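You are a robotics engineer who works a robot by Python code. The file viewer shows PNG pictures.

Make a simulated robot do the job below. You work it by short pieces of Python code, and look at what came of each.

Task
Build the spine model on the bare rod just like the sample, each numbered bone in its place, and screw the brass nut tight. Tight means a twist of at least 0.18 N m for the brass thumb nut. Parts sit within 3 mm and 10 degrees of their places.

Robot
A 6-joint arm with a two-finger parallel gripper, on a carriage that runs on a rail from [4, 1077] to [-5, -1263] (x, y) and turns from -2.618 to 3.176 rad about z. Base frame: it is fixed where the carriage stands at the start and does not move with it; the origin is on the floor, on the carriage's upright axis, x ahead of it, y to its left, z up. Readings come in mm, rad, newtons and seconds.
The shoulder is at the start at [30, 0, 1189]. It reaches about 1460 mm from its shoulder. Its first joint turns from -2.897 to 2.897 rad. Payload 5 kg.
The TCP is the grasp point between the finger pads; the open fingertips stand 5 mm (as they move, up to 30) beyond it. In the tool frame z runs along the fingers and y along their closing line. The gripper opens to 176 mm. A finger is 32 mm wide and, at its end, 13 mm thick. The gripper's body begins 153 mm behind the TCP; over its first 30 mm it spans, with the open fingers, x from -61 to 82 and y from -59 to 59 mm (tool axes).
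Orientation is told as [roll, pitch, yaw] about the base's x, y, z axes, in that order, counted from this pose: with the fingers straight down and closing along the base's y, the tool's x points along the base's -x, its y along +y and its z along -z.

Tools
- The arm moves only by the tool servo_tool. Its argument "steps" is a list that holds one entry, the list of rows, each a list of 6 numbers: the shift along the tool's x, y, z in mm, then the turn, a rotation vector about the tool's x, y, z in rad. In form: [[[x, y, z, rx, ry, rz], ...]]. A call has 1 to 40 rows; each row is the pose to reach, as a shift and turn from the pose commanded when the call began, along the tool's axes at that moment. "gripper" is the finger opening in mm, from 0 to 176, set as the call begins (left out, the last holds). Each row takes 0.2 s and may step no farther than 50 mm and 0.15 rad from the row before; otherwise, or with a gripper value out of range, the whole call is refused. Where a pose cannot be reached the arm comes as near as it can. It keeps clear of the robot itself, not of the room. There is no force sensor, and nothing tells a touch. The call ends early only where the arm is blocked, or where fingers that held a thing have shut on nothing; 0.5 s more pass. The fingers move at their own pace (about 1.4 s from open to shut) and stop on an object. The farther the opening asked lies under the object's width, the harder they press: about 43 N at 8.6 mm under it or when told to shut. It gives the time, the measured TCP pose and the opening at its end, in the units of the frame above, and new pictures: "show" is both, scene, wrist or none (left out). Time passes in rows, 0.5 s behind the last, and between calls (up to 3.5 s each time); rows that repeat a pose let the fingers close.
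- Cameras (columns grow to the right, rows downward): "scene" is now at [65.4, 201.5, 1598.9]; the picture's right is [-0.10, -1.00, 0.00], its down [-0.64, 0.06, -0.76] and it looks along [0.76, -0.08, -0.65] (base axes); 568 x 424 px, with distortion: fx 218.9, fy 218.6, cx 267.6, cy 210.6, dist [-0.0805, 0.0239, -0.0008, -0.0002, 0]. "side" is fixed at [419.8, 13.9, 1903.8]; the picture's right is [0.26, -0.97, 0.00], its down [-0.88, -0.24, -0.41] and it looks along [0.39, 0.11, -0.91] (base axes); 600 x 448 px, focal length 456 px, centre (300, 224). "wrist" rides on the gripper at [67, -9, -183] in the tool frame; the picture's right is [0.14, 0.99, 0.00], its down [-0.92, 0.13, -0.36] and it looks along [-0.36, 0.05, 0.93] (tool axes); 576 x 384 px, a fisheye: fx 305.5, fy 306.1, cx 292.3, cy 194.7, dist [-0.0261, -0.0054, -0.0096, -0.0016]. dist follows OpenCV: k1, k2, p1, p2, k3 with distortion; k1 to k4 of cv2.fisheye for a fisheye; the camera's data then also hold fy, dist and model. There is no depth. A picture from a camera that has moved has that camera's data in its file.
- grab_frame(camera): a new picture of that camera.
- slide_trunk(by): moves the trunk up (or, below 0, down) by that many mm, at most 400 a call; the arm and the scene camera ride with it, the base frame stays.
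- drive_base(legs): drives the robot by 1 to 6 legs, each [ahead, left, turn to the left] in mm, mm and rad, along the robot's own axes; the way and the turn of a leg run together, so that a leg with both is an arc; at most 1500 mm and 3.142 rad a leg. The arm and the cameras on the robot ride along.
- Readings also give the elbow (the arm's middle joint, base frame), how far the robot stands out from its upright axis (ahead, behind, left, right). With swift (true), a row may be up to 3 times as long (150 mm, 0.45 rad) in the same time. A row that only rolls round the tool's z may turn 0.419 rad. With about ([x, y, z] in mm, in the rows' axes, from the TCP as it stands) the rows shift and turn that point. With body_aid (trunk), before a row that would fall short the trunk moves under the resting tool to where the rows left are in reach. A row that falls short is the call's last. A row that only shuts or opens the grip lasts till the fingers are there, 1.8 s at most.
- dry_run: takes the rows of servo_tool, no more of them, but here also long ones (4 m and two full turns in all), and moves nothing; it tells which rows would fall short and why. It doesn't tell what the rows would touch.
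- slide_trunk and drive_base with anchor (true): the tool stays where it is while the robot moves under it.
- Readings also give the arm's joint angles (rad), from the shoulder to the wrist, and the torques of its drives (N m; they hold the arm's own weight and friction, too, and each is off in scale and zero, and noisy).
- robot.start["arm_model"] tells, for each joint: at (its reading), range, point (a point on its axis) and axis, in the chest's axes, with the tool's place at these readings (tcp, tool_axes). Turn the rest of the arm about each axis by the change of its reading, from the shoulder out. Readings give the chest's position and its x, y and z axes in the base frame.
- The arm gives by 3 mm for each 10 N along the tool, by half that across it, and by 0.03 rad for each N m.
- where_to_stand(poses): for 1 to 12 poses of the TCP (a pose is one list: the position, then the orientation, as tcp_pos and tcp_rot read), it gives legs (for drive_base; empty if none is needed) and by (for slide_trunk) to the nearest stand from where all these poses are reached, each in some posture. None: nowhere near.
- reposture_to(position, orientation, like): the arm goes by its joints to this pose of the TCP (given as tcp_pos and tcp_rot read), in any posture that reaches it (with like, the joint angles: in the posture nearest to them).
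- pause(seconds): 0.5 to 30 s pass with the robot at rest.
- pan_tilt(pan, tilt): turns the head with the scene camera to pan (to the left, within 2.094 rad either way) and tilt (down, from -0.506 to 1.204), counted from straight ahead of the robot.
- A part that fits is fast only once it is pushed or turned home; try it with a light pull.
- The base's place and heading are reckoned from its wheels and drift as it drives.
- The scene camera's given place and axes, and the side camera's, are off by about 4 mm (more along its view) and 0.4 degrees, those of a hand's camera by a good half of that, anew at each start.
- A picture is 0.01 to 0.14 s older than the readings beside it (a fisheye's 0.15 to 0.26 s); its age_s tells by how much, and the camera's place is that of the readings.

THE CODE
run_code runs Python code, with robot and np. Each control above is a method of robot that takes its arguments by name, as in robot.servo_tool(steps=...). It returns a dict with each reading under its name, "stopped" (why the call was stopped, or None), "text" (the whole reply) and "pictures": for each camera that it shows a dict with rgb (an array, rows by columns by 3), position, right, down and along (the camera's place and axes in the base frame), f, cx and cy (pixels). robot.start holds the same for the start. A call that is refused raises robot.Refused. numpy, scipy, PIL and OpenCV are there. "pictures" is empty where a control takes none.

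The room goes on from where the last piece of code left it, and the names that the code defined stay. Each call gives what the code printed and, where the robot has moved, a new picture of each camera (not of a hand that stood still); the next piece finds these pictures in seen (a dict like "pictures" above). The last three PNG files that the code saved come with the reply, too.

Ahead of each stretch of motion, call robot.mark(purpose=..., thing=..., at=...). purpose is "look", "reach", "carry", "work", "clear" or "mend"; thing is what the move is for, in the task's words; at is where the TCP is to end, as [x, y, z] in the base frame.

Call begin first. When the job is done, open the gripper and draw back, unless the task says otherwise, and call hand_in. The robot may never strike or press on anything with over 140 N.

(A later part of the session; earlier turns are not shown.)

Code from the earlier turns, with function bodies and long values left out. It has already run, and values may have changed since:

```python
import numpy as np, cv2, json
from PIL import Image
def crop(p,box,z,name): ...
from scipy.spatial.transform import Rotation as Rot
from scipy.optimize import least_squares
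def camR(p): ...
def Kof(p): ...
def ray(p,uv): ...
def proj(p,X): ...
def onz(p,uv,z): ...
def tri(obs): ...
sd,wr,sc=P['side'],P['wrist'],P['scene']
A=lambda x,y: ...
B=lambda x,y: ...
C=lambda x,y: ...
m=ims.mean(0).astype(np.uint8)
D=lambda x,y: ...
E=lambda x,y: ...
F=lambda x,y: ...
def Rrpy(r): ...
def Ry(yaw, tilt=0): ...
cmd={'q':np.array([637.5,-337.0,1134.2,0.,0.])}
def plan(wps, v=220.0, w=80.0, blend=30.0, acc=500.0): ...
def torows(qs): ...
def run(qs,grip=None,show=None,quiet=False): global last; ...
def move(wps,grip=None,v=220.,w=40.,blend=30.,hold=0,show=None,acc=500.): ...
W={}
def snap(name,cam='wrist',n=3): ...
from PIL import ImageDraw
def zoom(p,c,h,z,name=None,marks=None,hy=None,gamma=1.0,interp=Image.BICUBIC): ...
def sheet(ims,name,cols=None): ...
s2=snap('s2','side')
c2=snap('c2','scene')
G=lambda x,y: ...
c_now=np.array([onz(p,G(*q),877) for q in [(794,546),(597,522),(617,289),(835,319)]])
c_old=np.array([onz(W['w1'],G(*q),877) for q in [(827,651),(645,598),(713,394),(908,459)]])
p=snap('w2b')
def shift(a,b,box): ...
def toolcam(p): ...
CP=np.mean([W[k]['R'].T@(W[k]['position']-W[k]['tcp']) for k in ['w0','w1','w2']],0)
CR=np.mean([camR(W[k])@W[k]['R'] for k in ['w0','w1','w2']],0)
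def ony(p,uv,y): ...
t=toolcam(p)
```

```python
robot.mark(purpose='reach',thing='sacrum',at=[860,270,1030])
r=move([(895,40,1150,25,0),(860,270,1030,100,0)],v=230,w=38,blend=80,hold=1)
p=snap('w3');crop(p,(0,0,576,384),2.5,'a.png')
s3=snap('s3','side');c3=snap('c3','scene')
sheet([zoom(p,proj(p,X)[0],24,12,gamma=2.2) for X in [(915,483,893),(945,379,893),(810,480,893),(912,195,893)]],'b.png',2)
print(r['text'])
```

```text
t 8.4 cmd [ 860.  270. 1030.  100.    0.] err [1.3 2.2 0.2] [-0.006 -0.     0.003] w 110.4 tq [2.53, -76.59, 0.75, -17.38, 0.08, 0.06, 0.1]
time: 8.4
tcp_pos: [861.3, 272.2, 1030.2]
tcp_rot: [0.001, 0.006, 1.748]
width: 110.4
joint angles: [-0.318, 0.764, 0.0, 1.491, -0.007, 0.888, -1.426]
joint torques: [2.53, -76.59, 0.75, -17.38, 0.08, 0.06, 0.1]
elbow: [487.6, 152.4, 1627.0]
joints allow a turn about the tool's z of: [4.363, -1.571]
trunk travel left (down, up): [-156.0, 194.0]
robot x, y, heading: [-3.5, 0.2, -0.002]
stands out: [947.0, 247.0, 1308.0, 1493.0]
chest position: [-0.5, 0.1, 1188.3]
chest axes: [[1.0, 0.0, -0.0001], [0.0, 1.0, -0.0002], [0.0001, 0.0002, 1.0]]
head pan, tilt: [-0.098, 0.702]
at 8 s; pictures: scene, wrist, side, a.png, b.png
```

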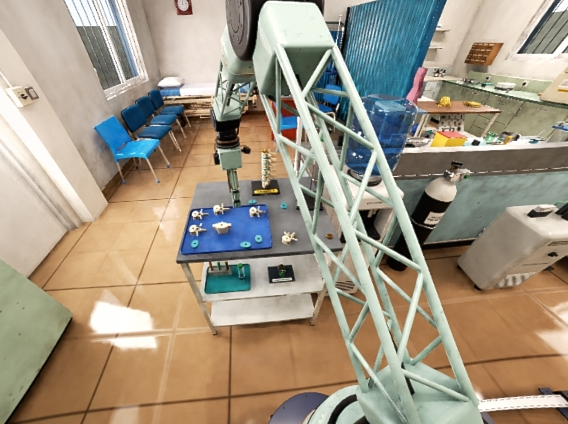

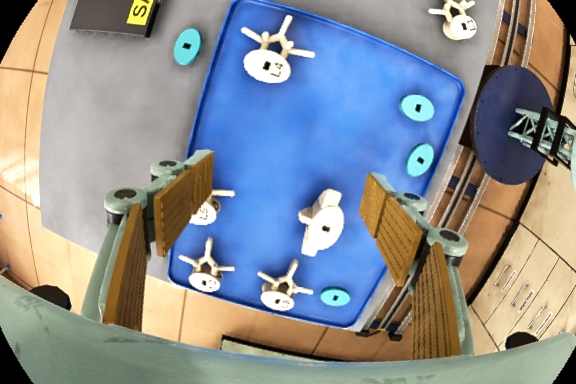

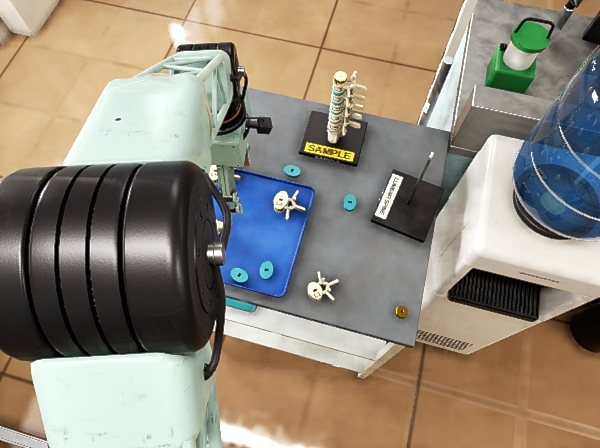

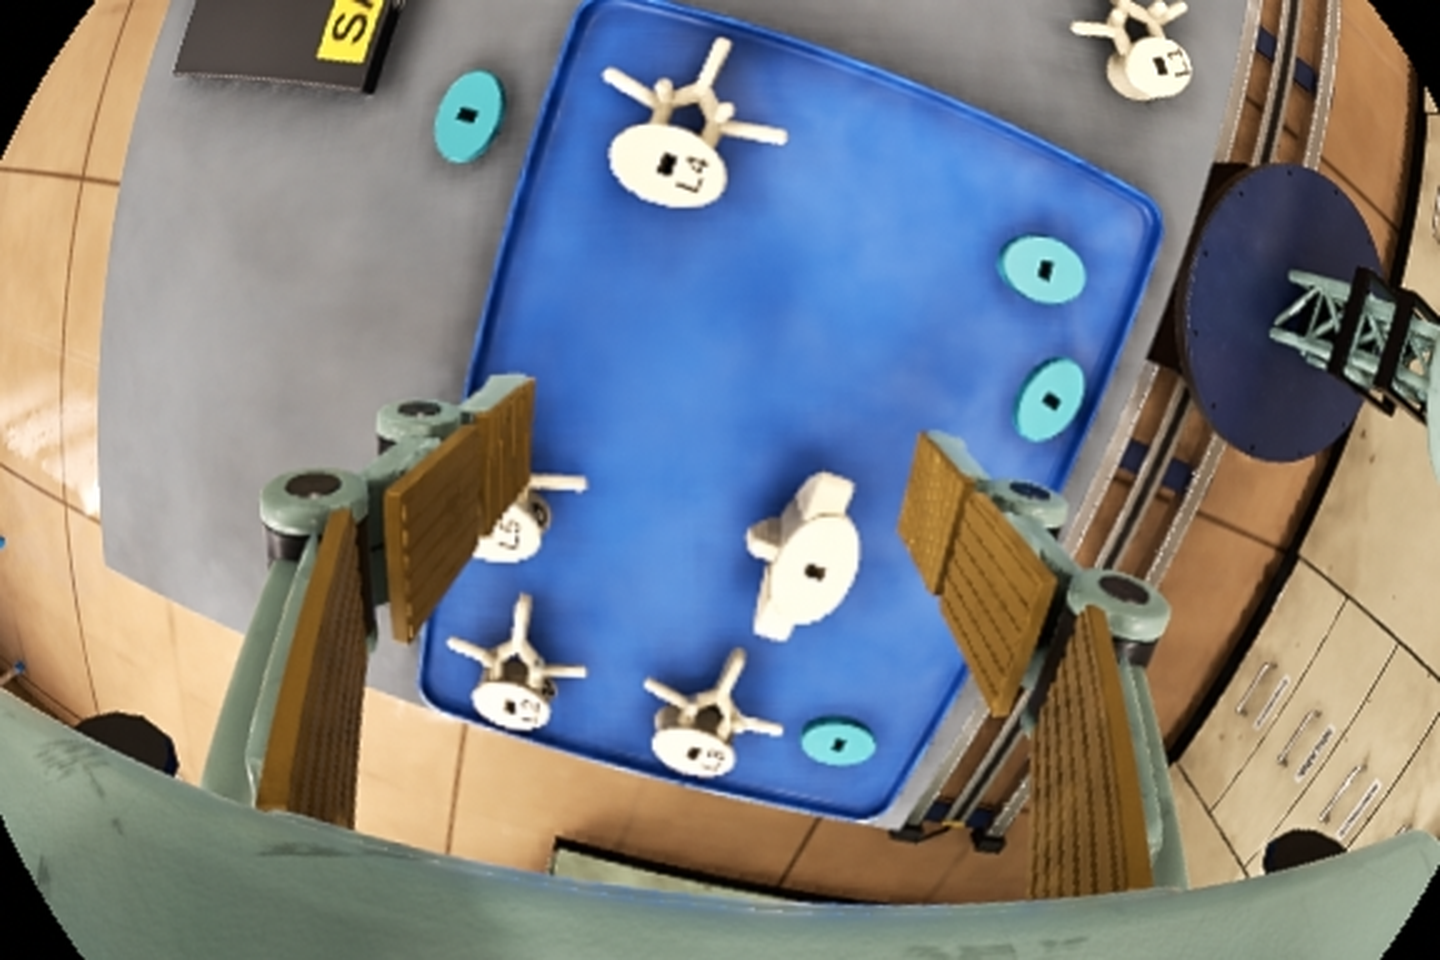

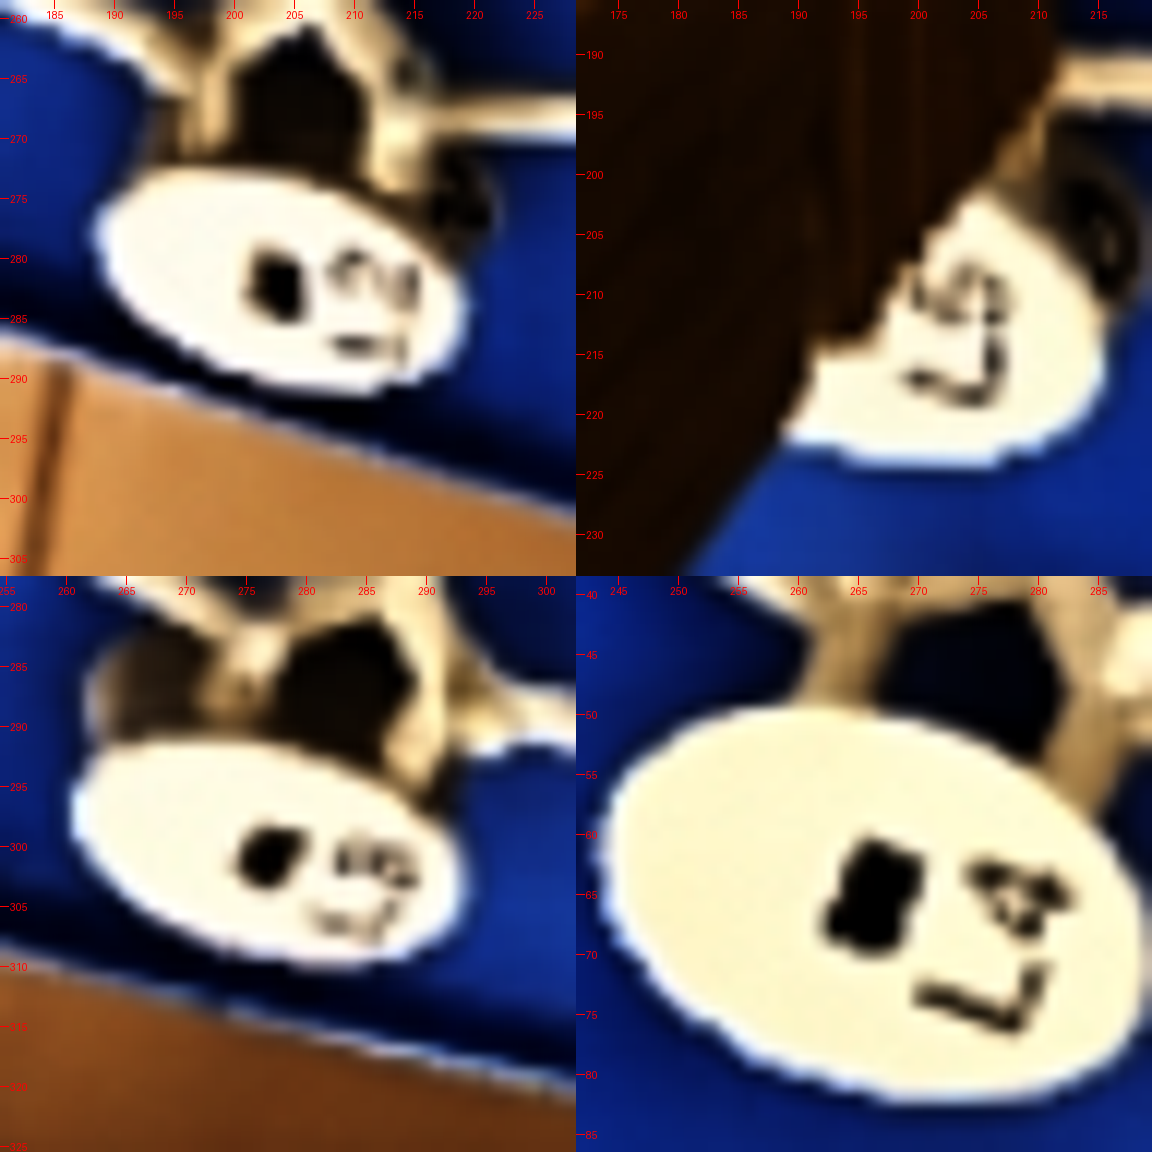

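```python
from scipy import ndimage as ndi
def hole(p,uv,h=6):
    g=p['rgb'].astype(float).max(2)
    x,y=int(round(uv[0])),int(round(uv[1]))
    if x<h+3 or y<h+3 or x>=g.shape[1]-h-3 or y>=g.shape[0]-h-3: return None
    sm=ndi.gaussian_filter(g,1.)[y-2:y+3,x-2:x+3];j,i=np.unravel_index(sm.argmin(),sm.shape);x+=i-2;y+=j-2
    a=g[y-h:y+h+1,x-h:x+h+1];Z=8
    a=cv2.resize(a,None,fx=Z,fy=Z,interpolation=cv2.INTER_CUBIC);c=h*Z+Z//2
    lo=a[c,c];hi=np.percentile(a,75)
    lab,_=ndi.label(a<(lo+hi)/2);m=lab==lab[c,c];yy,xx=np.nonzero(m)
    if m[0].any() or m[-1].any() or m[:,0].any() or m[:,-1].any(): return None
    return np.array([(xx.mean()+.5)/Z-.5+x-h,(yy.mean()+.5)/Z-.5+y-h])
W['side']=dict(sd);W['side']['rgb']=m;W['scene']=dict(sc)
OBS={}
def addobs(v,d,h=6):
    for k,uv in d.items():
        c=hole(W[v],uv,h)
        if c is None: print('miss',v,k);continue
        if np.linalg.norm(c-uv)>1.5: print('far',v,k,c-uv)
        OBS[v,k]=c
addobs('side',dict(nut=A(1170,1046),d1=A(960,608),d2=A(728,482),d3=A(626,879),d4=A(517,900),d5=A(178,766),S=A(390,692),L1=A(821,961),L2=F(360,241),L5=F(830,230),L3=F(204,635),L4=D(146,277)),4)
addobs('scene',dict(d1=C(797,493),d2=C(577,465),d3=C(619,724),d4=C(530,765),d5=C(173,760),S=C(362,629),L1=C(816,722)),3)
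addobs('w0',dict(nut=B(390,333),d1=B(580,897),d3=B(1028,466),d4=B(1122,417),S=B(1203,646),L1=B(868,399)),4)
addobs('w1',dict(nut=G(751,212),d3=G(1199,331),d4=G(1261,314),d5=G(1407,405),S=G(1345,467),L1=G(1066,263),L4=G(1163,567)),5)
addobs('w2',dict(d1=G(925,376),d2=G(1135,446),d3=G(1133,58),d4=G(1195,37),d5=G(1382,134),S=G(1332,183),L4=G(1165,315),L5=G(1335,377)),5)
addobs('w3',dict(d2=G(467,115),d3=G(1045,270),d4=G(1051,401),d5=G(839,744),S=G(816,571),L4=G(667,164),L1=G(1160,67),L2=G(511,707),L3=G(694,753)),8)
FING=[(176,G(404,384),G(404,493),G(1048,471),G(1017,569)),(110.4,G(535,379),G(531,480),G(921,432),G(897,528))]
PT={k:tri([(W[v],uv) for (v,kk),uv in OBS.items() if kk==k])[0] for k in sorted({k for v,k in OBS})}
def adj(p,d,e=None):
    q=dict(p);R=camR(p)
    q['position']=p['position']+R.T@d[:3];R=Rot.from_rotvec(d[3:6]).as_matrix()@R
    if e is not None: q['position']=q['position']+e[:3];R=R@Rot.from_rotvec(e[3:]).as_matrix().T
    q['right'],q['down'],q['along']=R;return q
SIG={'w1':4.}
def bundle(verbose=True):
    global MNT,VE,CP,CR,FZ
    wv=sorted({v for v,k in OBS if v[0]=='w'});ks=sorted({k for v,k in OBS})
    allw=[k for k in W if k[0]=='w' and k!='w2b']
    CP=np.mean([W[k]['R'].T@(W[k]['position']-W[k]['tcp']) for k in allw],0)
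    CR=np.mean([camR(W[k])@W[k]['R'] for k in allw],0)
    byv={v:[k for vv,k in OBS if vv==v] for v in wv+['side','scene']}
    def unpack(x):
        M={'w':x[:6],'side':x[6:12],'scene':x[12:18]};i=18
        V={v:x[i+6*j:i+6*j+6] for j,v in enumerate(wv)};i+=6*len(wv)
        X={k:x[i+3*j:i+3*j+3] for j,k in enumerate(ks)};i+=3*len(ks)
        return M,V,X,x[i:]
    def res(x,pr=False):
        M,V,X,fz=unpack(x);r=[M['w']/([2.3]*3+[.004]*3),M['side']/([4,4,7]+[.007]*3),M['scene']/([4,4,7]+[.007]*3)]
        for v,kk in byv.items():
            if v[0]=='w': c=adj(W[v],M['w'],V[v]);r.append(V[v]/([.4]*3+[.0008]*3)/SIG.get(v,1))
            else: c=adj(W[v],M[v])
            e=proj(c,[X[k] for k in kk])-np.array([OBS[v,k] for k in kk]);r.append(e.ravel()/.3)
            if pr: print(v,'rms %.2f'%np.sqrt((e**2).mean()),[(k,np.round(a,1)) for k,a in zip(kk,e) if abs(a).max()>.7],V.get(v,np.zeros(6))*[1,1,1,1e3,1e3,1e3])
        t=adj(toolcam(W['w0']),M['w'])
        for j,f in enumerate(FING):
            y=f[0]/2+fz[1];z=fz[2+j];hw=fz[0]
            e=proj(t,[(hw,-y,z),(-hw,-y,z),(hw,y,z),(-hw,y,z)])-np.array(f[1:]);r.append(e.ravel()/.6)
            if pr: print('fing',f[0],e.ravel())
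        r.append([fz[1]/.7])
        return np.concatenate(r)
    x0=np.r_[np.zeros(18+6*len(wv)),np.concatenate([PT[k] for k in ks]),16,0,[15]*len(FING)]
    o=least_squares(res,x0,loss='soft_l1',x_scale='jac',f_scale=1.5)
    MNT,VE,X,FZ=unpack(o.x);PT.update(X);res(o.x,verbose)
    sdv=np.sqrt(np.diag(np.linalg.inv(o.jac.T@o.jac)));M_,_,X_,F_=unpack(sdv)
    print('mount',MNT['w']*[1,1,1,1e3,1e3,1e3],'+-',M_['w']*[1,1,1,1e3,1e3,1e3],'cam in tool',adj(toolcam(W['w0']),MNT['w'])['position'],'fingers',FZ,F_)
    if verbose:
        for k in ks: print(k,PT[k],X_[k])
def cam(v,own=True):
    p=W[v]
    if p.get('model')=='fisheye': return adj(p,MNT['w'],VE.get(v) if own else None)
    return adj(p,MNT['scene' if p.get('model') else 'side'])
def tcam(v): return adj(toolcam(W[v]),MNT['w'])
bundle()
zoom(W['w3'],(322,222),42,12,'a.png',gamma=2.5)
zoom(W['s3'],(410,195),50,10,'b.png')
```

```text
miss scene d1
miss scene d2
miss scene d4
miss scene d5
miss scene S
miss scene L1
far w1 L4 [-1.213  2.327]
w0 rms 0.08 [] [-0.17  -0.072 -0.121 -0.436  0.357  0.321]
w1 rms 0.08 [] [-0.17  -0.396 -1.101 -4.087  0.523 -0.773]
w2 rms 0.11 [] [ 0.099  0.341  0.167  0.725 -0.158  0.029]
w3 rms 0.07 [] [ 0.065 -0.198  0.033 -0.059 -0.047 -0.143]
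side rms 0.10 [] [0. 0. 0. 0. 0. 0.]
scene rms 0.02 [] [0. 0. 0. 0. 0. 0.]
fing 176 [-0.134  0.289 -0.    -0.565 -0.732 -0.032  0.06   0.752]
fing 110.4 [ 0.506  0.094 -0.241  0.14  -0.269 -0.345  0.483  0.151]
mount [ 2.351 -1.703 -1.063 -6.501  0.73   0.827] +- [0.437 1.144 2.193 2.024 1.599 1.36 ] cam in tool [  69.417   -6.538 -184.067] fingers [15.59   0.913  4.064 25.32 ] [0.222 0.574 2.694 2.97 ]
L1 [709.992  53.127 882.021] [0.55  0.575 2.539]
L2 [916.248 482.381 886.11 ] [0.886 2.015 3.35 ]
L3 [811.689 478.201 886.188] [0.78  1.612 3.039]
L4 [910.925 192.609 887.429] [0.539 0.704 2.692]
L5 [946.74  376.691 889.701] [1.022 1.664 3.267]
S [795.339 340.207 910.269] [0.583 0.929 2.69 ]
d1 [959.72   24.92  866.915] [0.839 0.794 2.896]
d2 [1011.775  191.755  865.976] [0.848 0.813 2.877]
d3 [731.196 176.887 871.292] [0.537 0.599 2.584]
d4 [702.54  235.173 871.365] [0.592 0.669 2.622]
d5 [729.616 460.586 870.519] [0.81  1.353 2.891]
nut [ 716.756 -149.689  868.835] [0.785 0.78  2.79 ]
a.png origin 280 180 z 12
b.png origin 360 145 z 10
at 8 s; pictures: a.png, b.png
```

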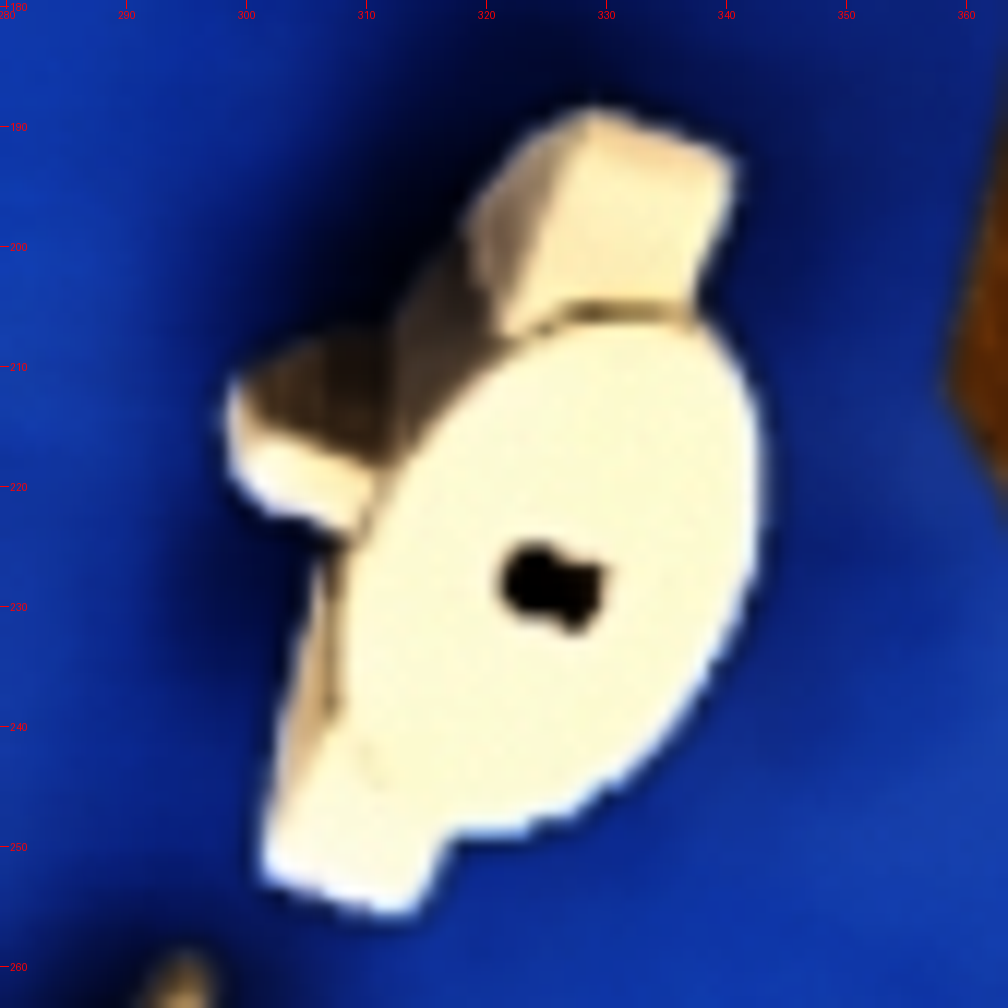

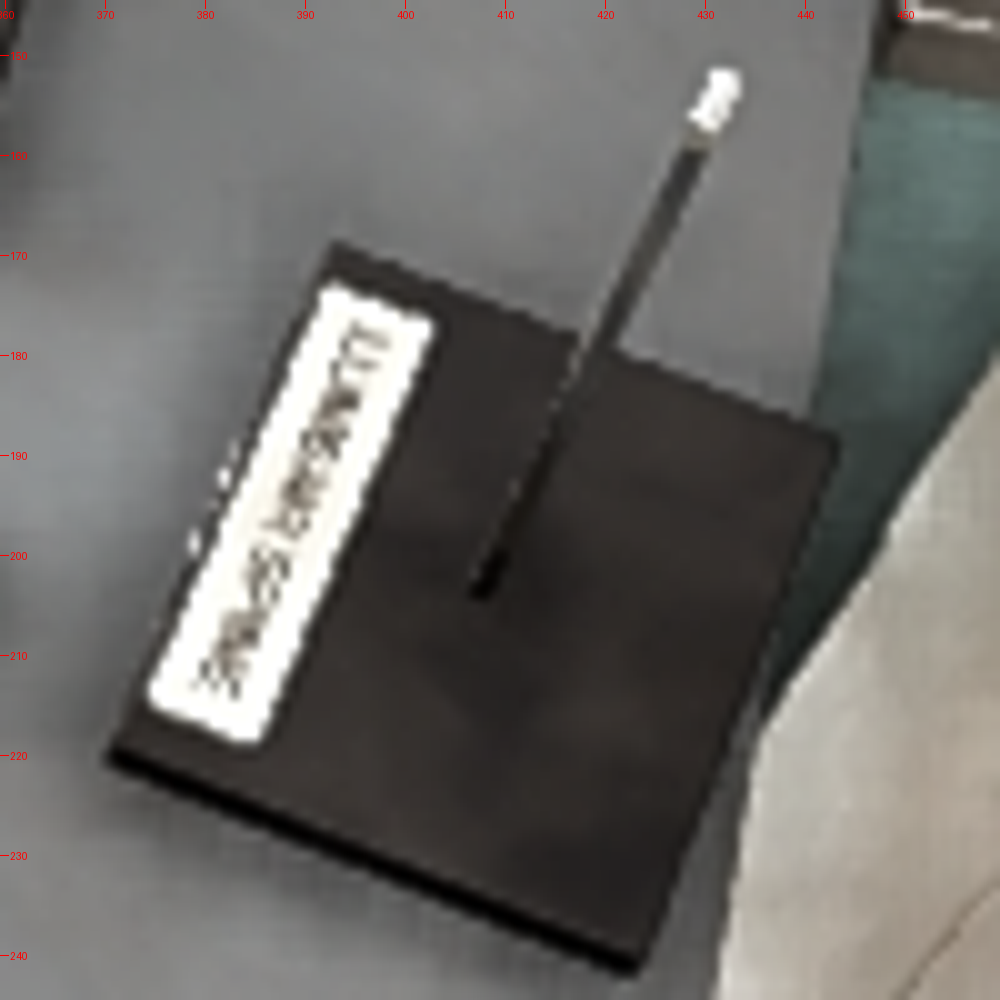

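```python
def ortho(c,X,h=50,z=8,yaw=0,gamma=1.,raw=False,marks=None,axes=None):
    # top view on plane through X: right = direction yaw (deg), up = yaw+90
    a=np.radians(yaw);ex=np.array([np.cos(a),np.sin(a),0]);ey=np.array([-np.sin(a),np.cos(a),0])
    if axes is not None: ex,ey=axes
    n=int(2*h*z);t=(np.arange(n)+.5)/z-h
    U,V=np.meshgrid(t,-t);uv=proj(c,np.array(X)+U.reshape(-1,1)*ex+V.reshape(-1,1)*ey).astype(np.float32).reshape(n,n,2)
    im=cv2.remap(c['rgb'],uv[...,0],uv[...,1],cv2.INTER_CUBIC)
    if raw: return im
    im=Image.fromarray((255*(im/255.)**gamma).astype(np.uint8));d=ImageDraw.Draw(im)
    st=10 if h>20 else 2
    for k in range(-int(h//st)*st,int(h)+1,st):
        P_=(k+h)*z;d.line([(P_,n/2-4),(P_,n/2+4)],fill=(255,0,0));d.line([(n/2-4,P_),(n/2+4,P_)],fill=(255,0,0));d.text((P_-6,2),str(k),fill=(255,0,0));d.text((2,P_-5),str(-k),fill=(255,0,0))
    d.line([(0,n/2),(n,n/2)],fill=(255,0,0));d.line([(n/2,0),(n/2,n)],fill=(255,0,0))
    for mk in marks or []:
        d.line([((u+h)*z,(h-v)*z) for u,v in mk],fill=(0,255,0))
    return im
sheet([ortho(cam(v),PT['S'],55,6,gamma=2) for v in ['w3','w2','side','w1']],'a.png',2)
sheet([ortho(cam(v),PT[k],30,8) for v,k in [('w2','d1'),('w3','d2'),('w3','d3'),('w3','d4'),('w3','d5'),('w3','L4')]],'b.png',3)
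ez=np.array([0,0,1.])
sheet([ortho(cam('c3'),PT['S']+[4,0,0],60,5,axes=(np.array([0,-1.,0]),ez)),ortho(cam('w3'),PT['S']+[11,0,0],60,5,axes=(np.array([0,-1.,0]),ez))],'c.png')
print(tri([(cam('w2'),(276.6,240)),(cam('s3'),(431.8,152.7))]),tri([(cam('w2'),(283,167.5)),(cam('s3'),(407.7,203.3))]))
print(tri([(cam('w1'),(318.7,304.8)),(cam('side'),(420.8,179.7))]),tri([(cam('w1'),(309.3,212)),(cam('w0'),B(351,840))]))
```

```text
(array([ 977.494, -114.509, 1121.652]), [array([1.2, 0.7]), array([0.4, 0.4])]) (array([ 978.253, -115.736,  894.38 ]), [array([0.7, 0.2]), array([0.4, 0.2])])
(array([ 920.201, -104.165, 1107.153]), [array([ 0.2, -0.3]), array([ 0.1, -0.1])]) (array([ 919.376, -104.885,  877.486]), [array([-0.1,  0.1]), array([ 0.1, -0.1])])
at 8 s; pictures: a.png, b.png, c.png
```

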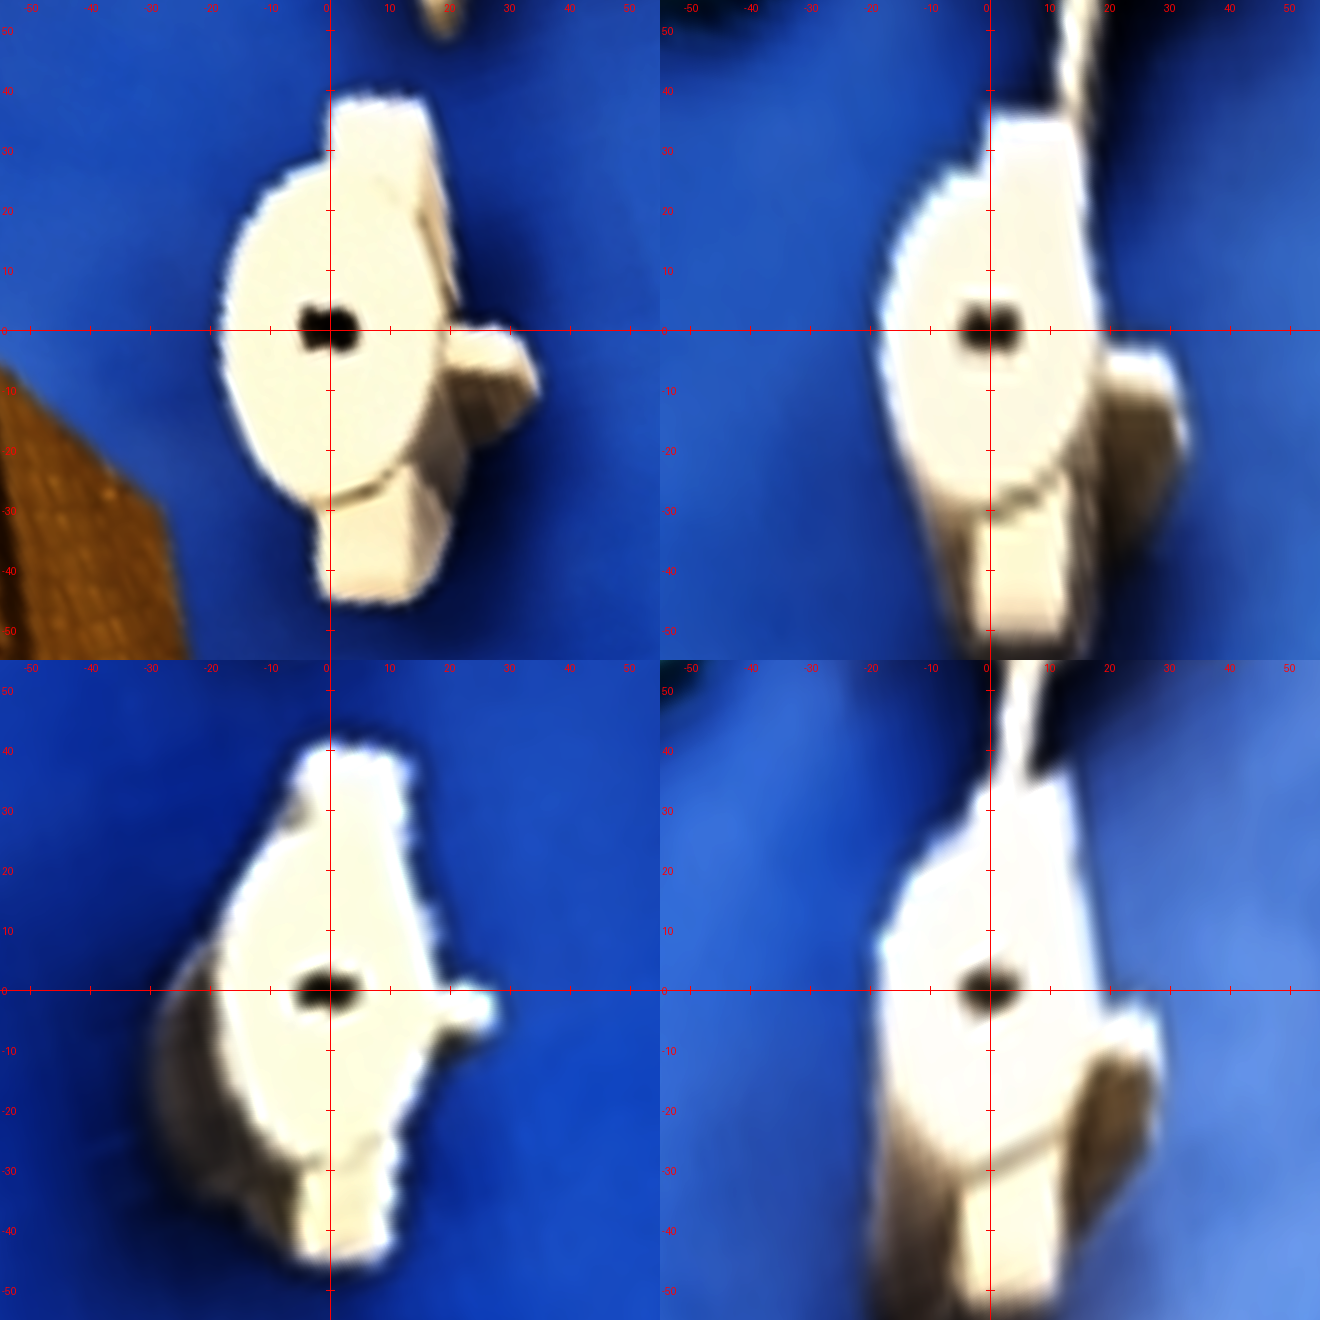

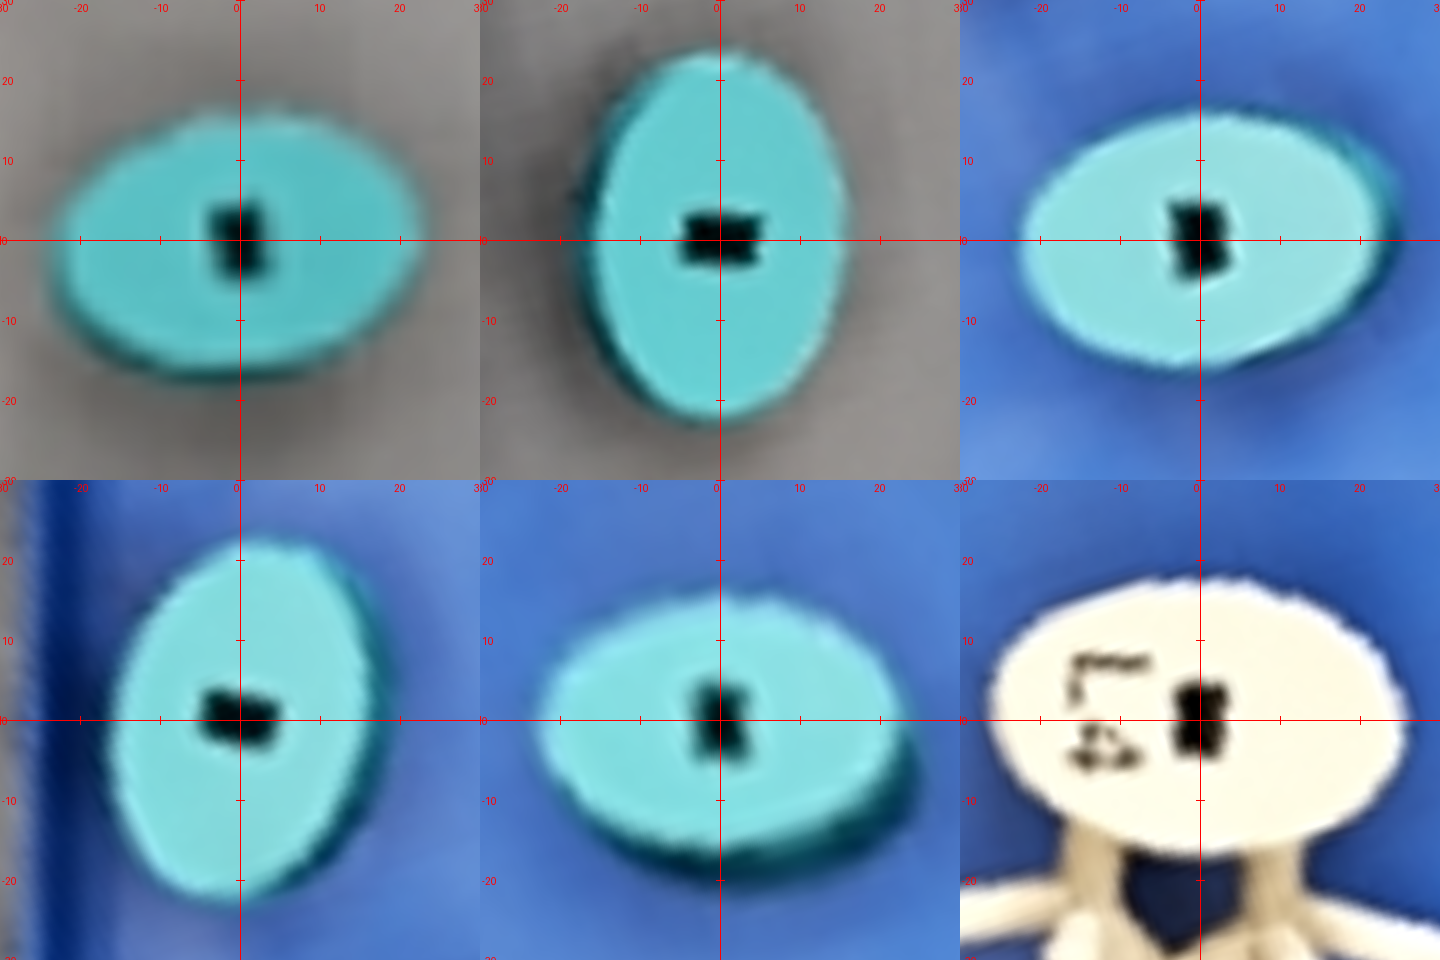

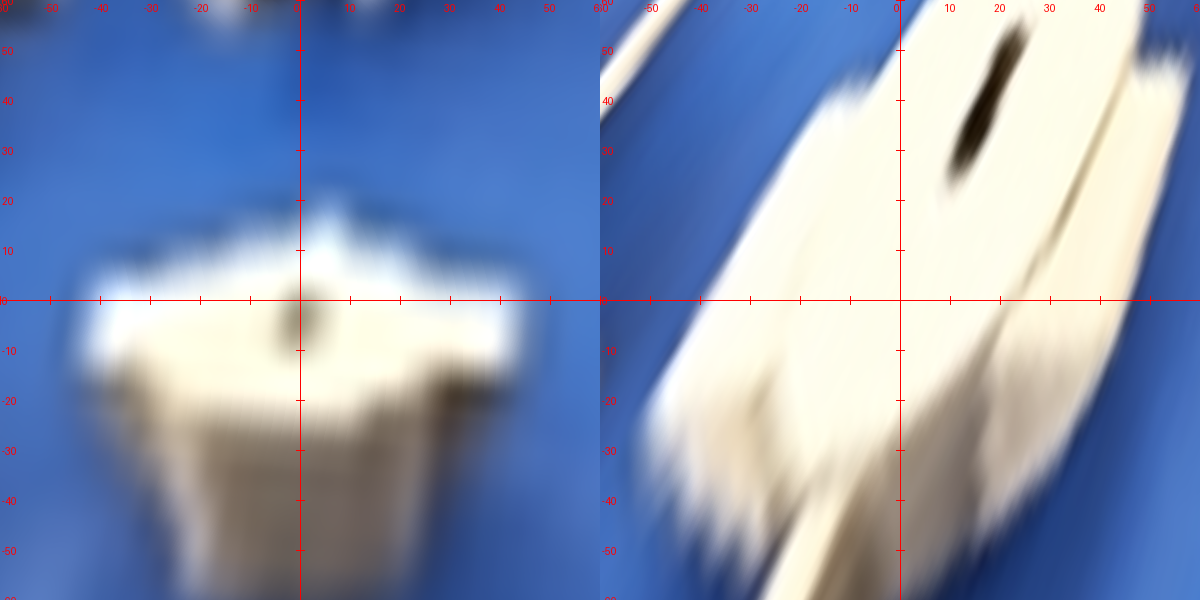

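```python
yawS=178.6;RS=Ry(yawS,-24)
wing=PT['S']+np.array([5,0,-8.])
gS=wing-RS@np.array([0,0,12.])
pre=gS+np.array([0,0,45.])
print(gS)
qs=plan([(*pre,yawS,-24)],v=200,w=34)
print(robot.dry_run(steps=[torows(qs)])['text'])
robot.mark(purpose='reach',thing='sacrum',at=list(map(float,gS)))
r=move([(*pre,yawS,-24)],grip=100,v=200,w=34,hold=1)
p=snap('w4');crop(p,(0,0,576,384),2.5,'a.png');snap('s4','side');snap('c4','scene')
def autoobs(v,keys):
    c=cam(v,False)
    for k in keys:
        uv=proj(c,PT[k])[0];dist=np.linalg.norm(PT[k]-c['position'])
        if not(12<uv[0]<564 and 12<uv[1]<350): continue
        h=int(np.clip(round(305*9/dist),4,14));e=hole(W[v],uv,h)
        if e is None or np.linalg.norm(e-uv)>3.5: print('skip',k,end='; ');continue
        OBS[v,k]=e;print(k,np.round(e-uv,1),end='; ')
    print()
print({k:proj(cam('w4'),PT[k])[0].round() for k in PT})
sheet([ortho(cam('w4'),PT['S'],55,8,gamma=2)],'b.png')
```

```text
[805.218 340.088 913.232]
every row is in reach
t 11.9 cmd [805.218 340.088 958.232 178.6   -24.   ] err [ 1.082 -0.088 -1.032] [0.003 0.001 0.003] w 100.6 tq [1.3, -84.28, 0.13, -16.23, 0.58, 1.42, 0.21]
{'L1': array([502., 231.]), 'L2': array([121.,   3.]), 'L3': array([139., 115.]), 'L4': array([495.,  58.]), 'L5': array([258., -46.]), 'S': array([289., 162.]), 'd1': array([593.,  72.]), 'd2': array([506., -46.]), 'd3': array([431., 204.]), 'd4': array([376., 216.]), 'd5': array([174., 174.]), 'nut': array([572., 228.])}
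at 12 s; pictures: scene, wrist, side, a.png, b.png
```

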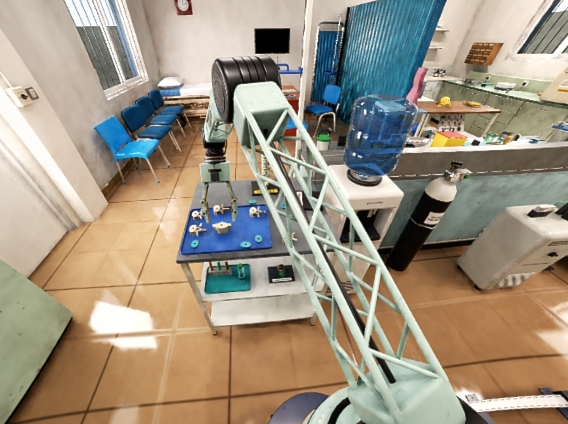

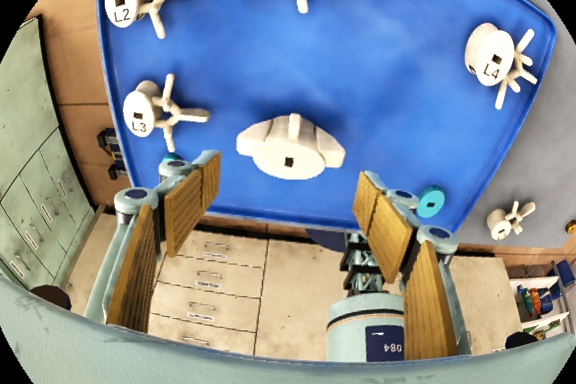

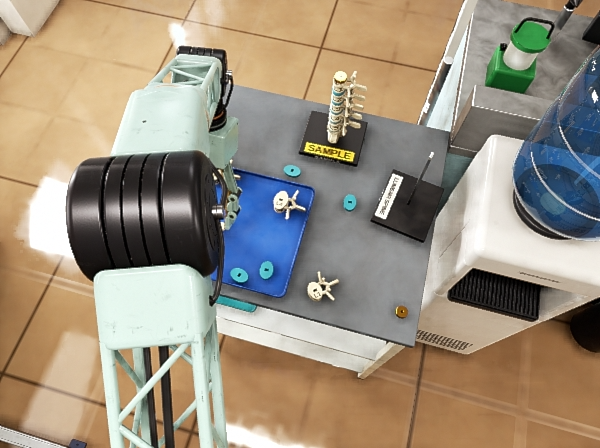

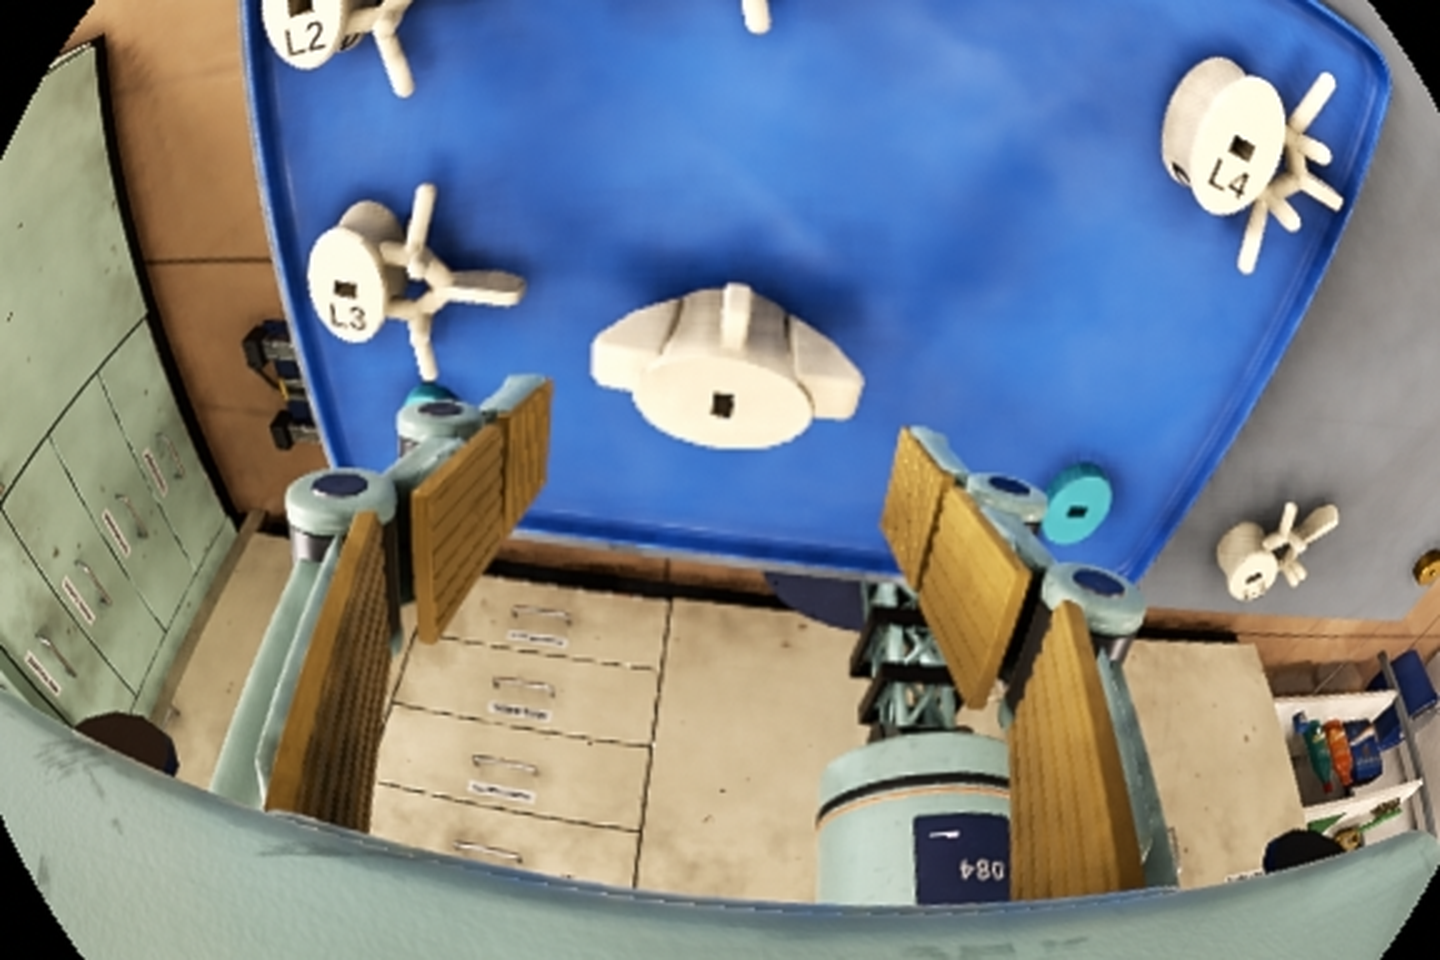

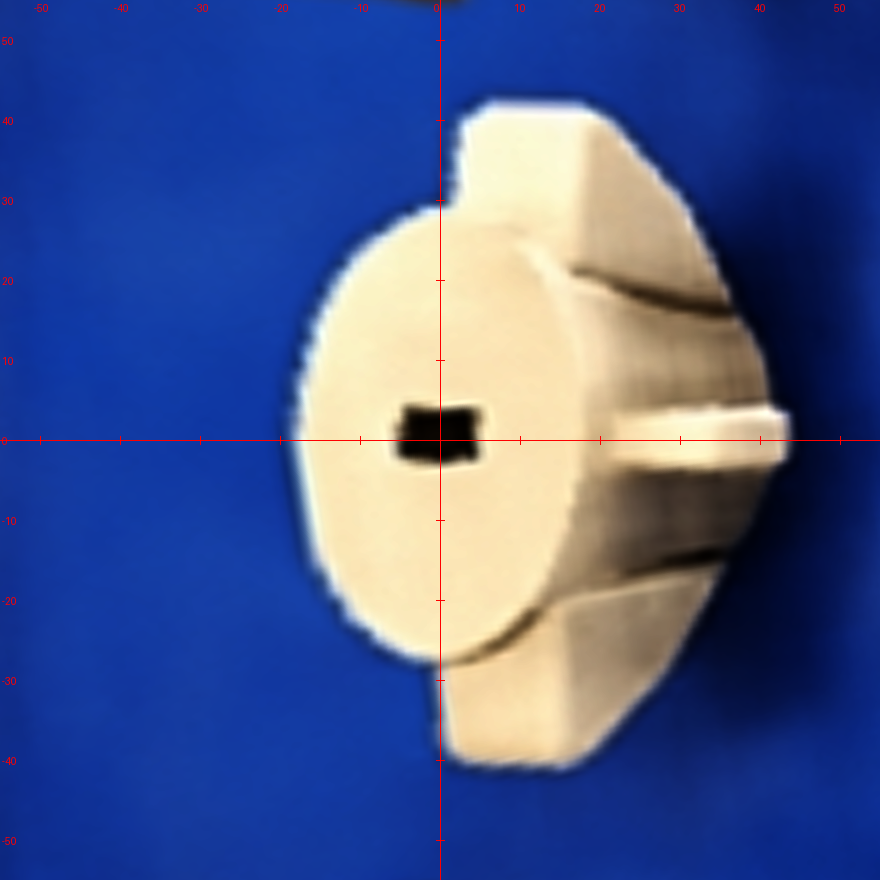

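```python
autoobs('w4',['S','L3','L4','d3'])
FING.append((100.6,G(553,380),G(548,480),G(903,428),G(880,524)))
bundle()
wing=PT['S']+np.array([5,0,-9.])
gS=wing-RS@np.array([0,0,12.]);print(gS)
r=move([(*(gS-[.5,0,-.3]),yawS,-24)],v=120)
def grip(w,n=1,show=None): return run(np.array([cmd['q']]*n),w,show)
r=grip(68)
p=snap('w5');crop(p,(0,0,576,384),2.5,'a.png')
sheet([ortho(cam('w5'),PT['S'],55,8,gamma=2)],'b.png')
```

```text
S [-0.7 -0. ]; L3 [-1.4 -0. ]; L4 [0.7 0.5]; d3 [-0.6  0. ]; 
w0 rms 0.09 [] [-0.198 -0.089 -0.168 -0.608  0.449  0.38 ]
w1 rms 0.07 [] [-0.292 -0.305 -0.847 -4.16   0.41  -0.691]
w2 rms 0.12 [] [ 0.064  0.489  0.236  1.201 -0.067  0.05 ]
w3 rms 0.10 [] [ 0.176 -0.107  0.226  0.19  -0.173 -0.403]
w4 rms 0.09 [] [-0.04  -0.159 -0.224 -0.128 -0.047  0.275]
side rms 0.10 [] [0. 0. 0. 0. 0. 0.]
scene rms 0.01 [] [0. 0. 0. 0. 0. 0.]
fing 176 [-0.178  0.388 -0.033 -0.572 -0.922  0.098 -0.142  0.735]
fing 110.4 [ 0.441  0.165 -0.303  0.118 -0.41  -0.248  0.328  0.13 ]
fing 100.6 [ 0.347 -0.046 -0.302  0.118 -0.063 -0.337  0.594  0.001]
mount [ 2.068 -2.005 -1.181 -5.045  0.024  0.991] +- [0.404 0.906 1.424 1.635 1.511 1.278] cam in tool [  69.816   -6.778 -184.08 ] fingers [15.557  0.875  3.949 25.137 26.947] [0.177 0.42  2.116 2.419 2.46 ]
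L1 [710.152  53.402 882.059] [0.522 0.528 1.608]
L2 [916.476 483.238 886.101] [0.839 1.707 2.566]
L3 [811.738 479.255 886.302] [0.746 0.922 1.708]
L4 [911.036 192.778 888.498] [0.457 0.501 1.575]
L5 [946.842 377.286 890.193] [0.98  1.428 2.406]
S [795.454 340.68  910.454] [0.538 0.445 1.556]
d1 [959.952  25.266 867.39 ] [0.789 0.74  2.075]
d2 [1011.807  192.167  866.591] [0.74 0.65 1.99]
d3 [731.255 177.339 871.376] [0.484 0.422 1.567]
d4 [702.615 235.546 871.545] [0.544 0.511 1.641]
d5 [729.583 461.234 870.796] [0.749 1.047 1.902]
nut [ 717.018 -149.592  868.87 ] [0.77  0.755 2.191]
[805.333 340.561 912.417]
t 13.0 cmd [804.833 340.561 912.717 178.6   -24.   ] err [ 1.167 -0.261 -2.917] [0.004 0.004 0.   ] w 100.6 tq [0.62, -86.25, 0.82, -16.19, 0.56, 1.56, 0.05]
t 13.8 cmd [804.833 340.561 912.717 178.6   -24.   ] err [ 0.967 -0.361 -2.617] [ 0.001 -0.004  0.   ] w 85.0 tq [0.68, -85.97, 0.24, -16.1, 0.37, 1.37, 0.09]
at 14 s; pictures: scene, wrist, side, a.png, b.png
```

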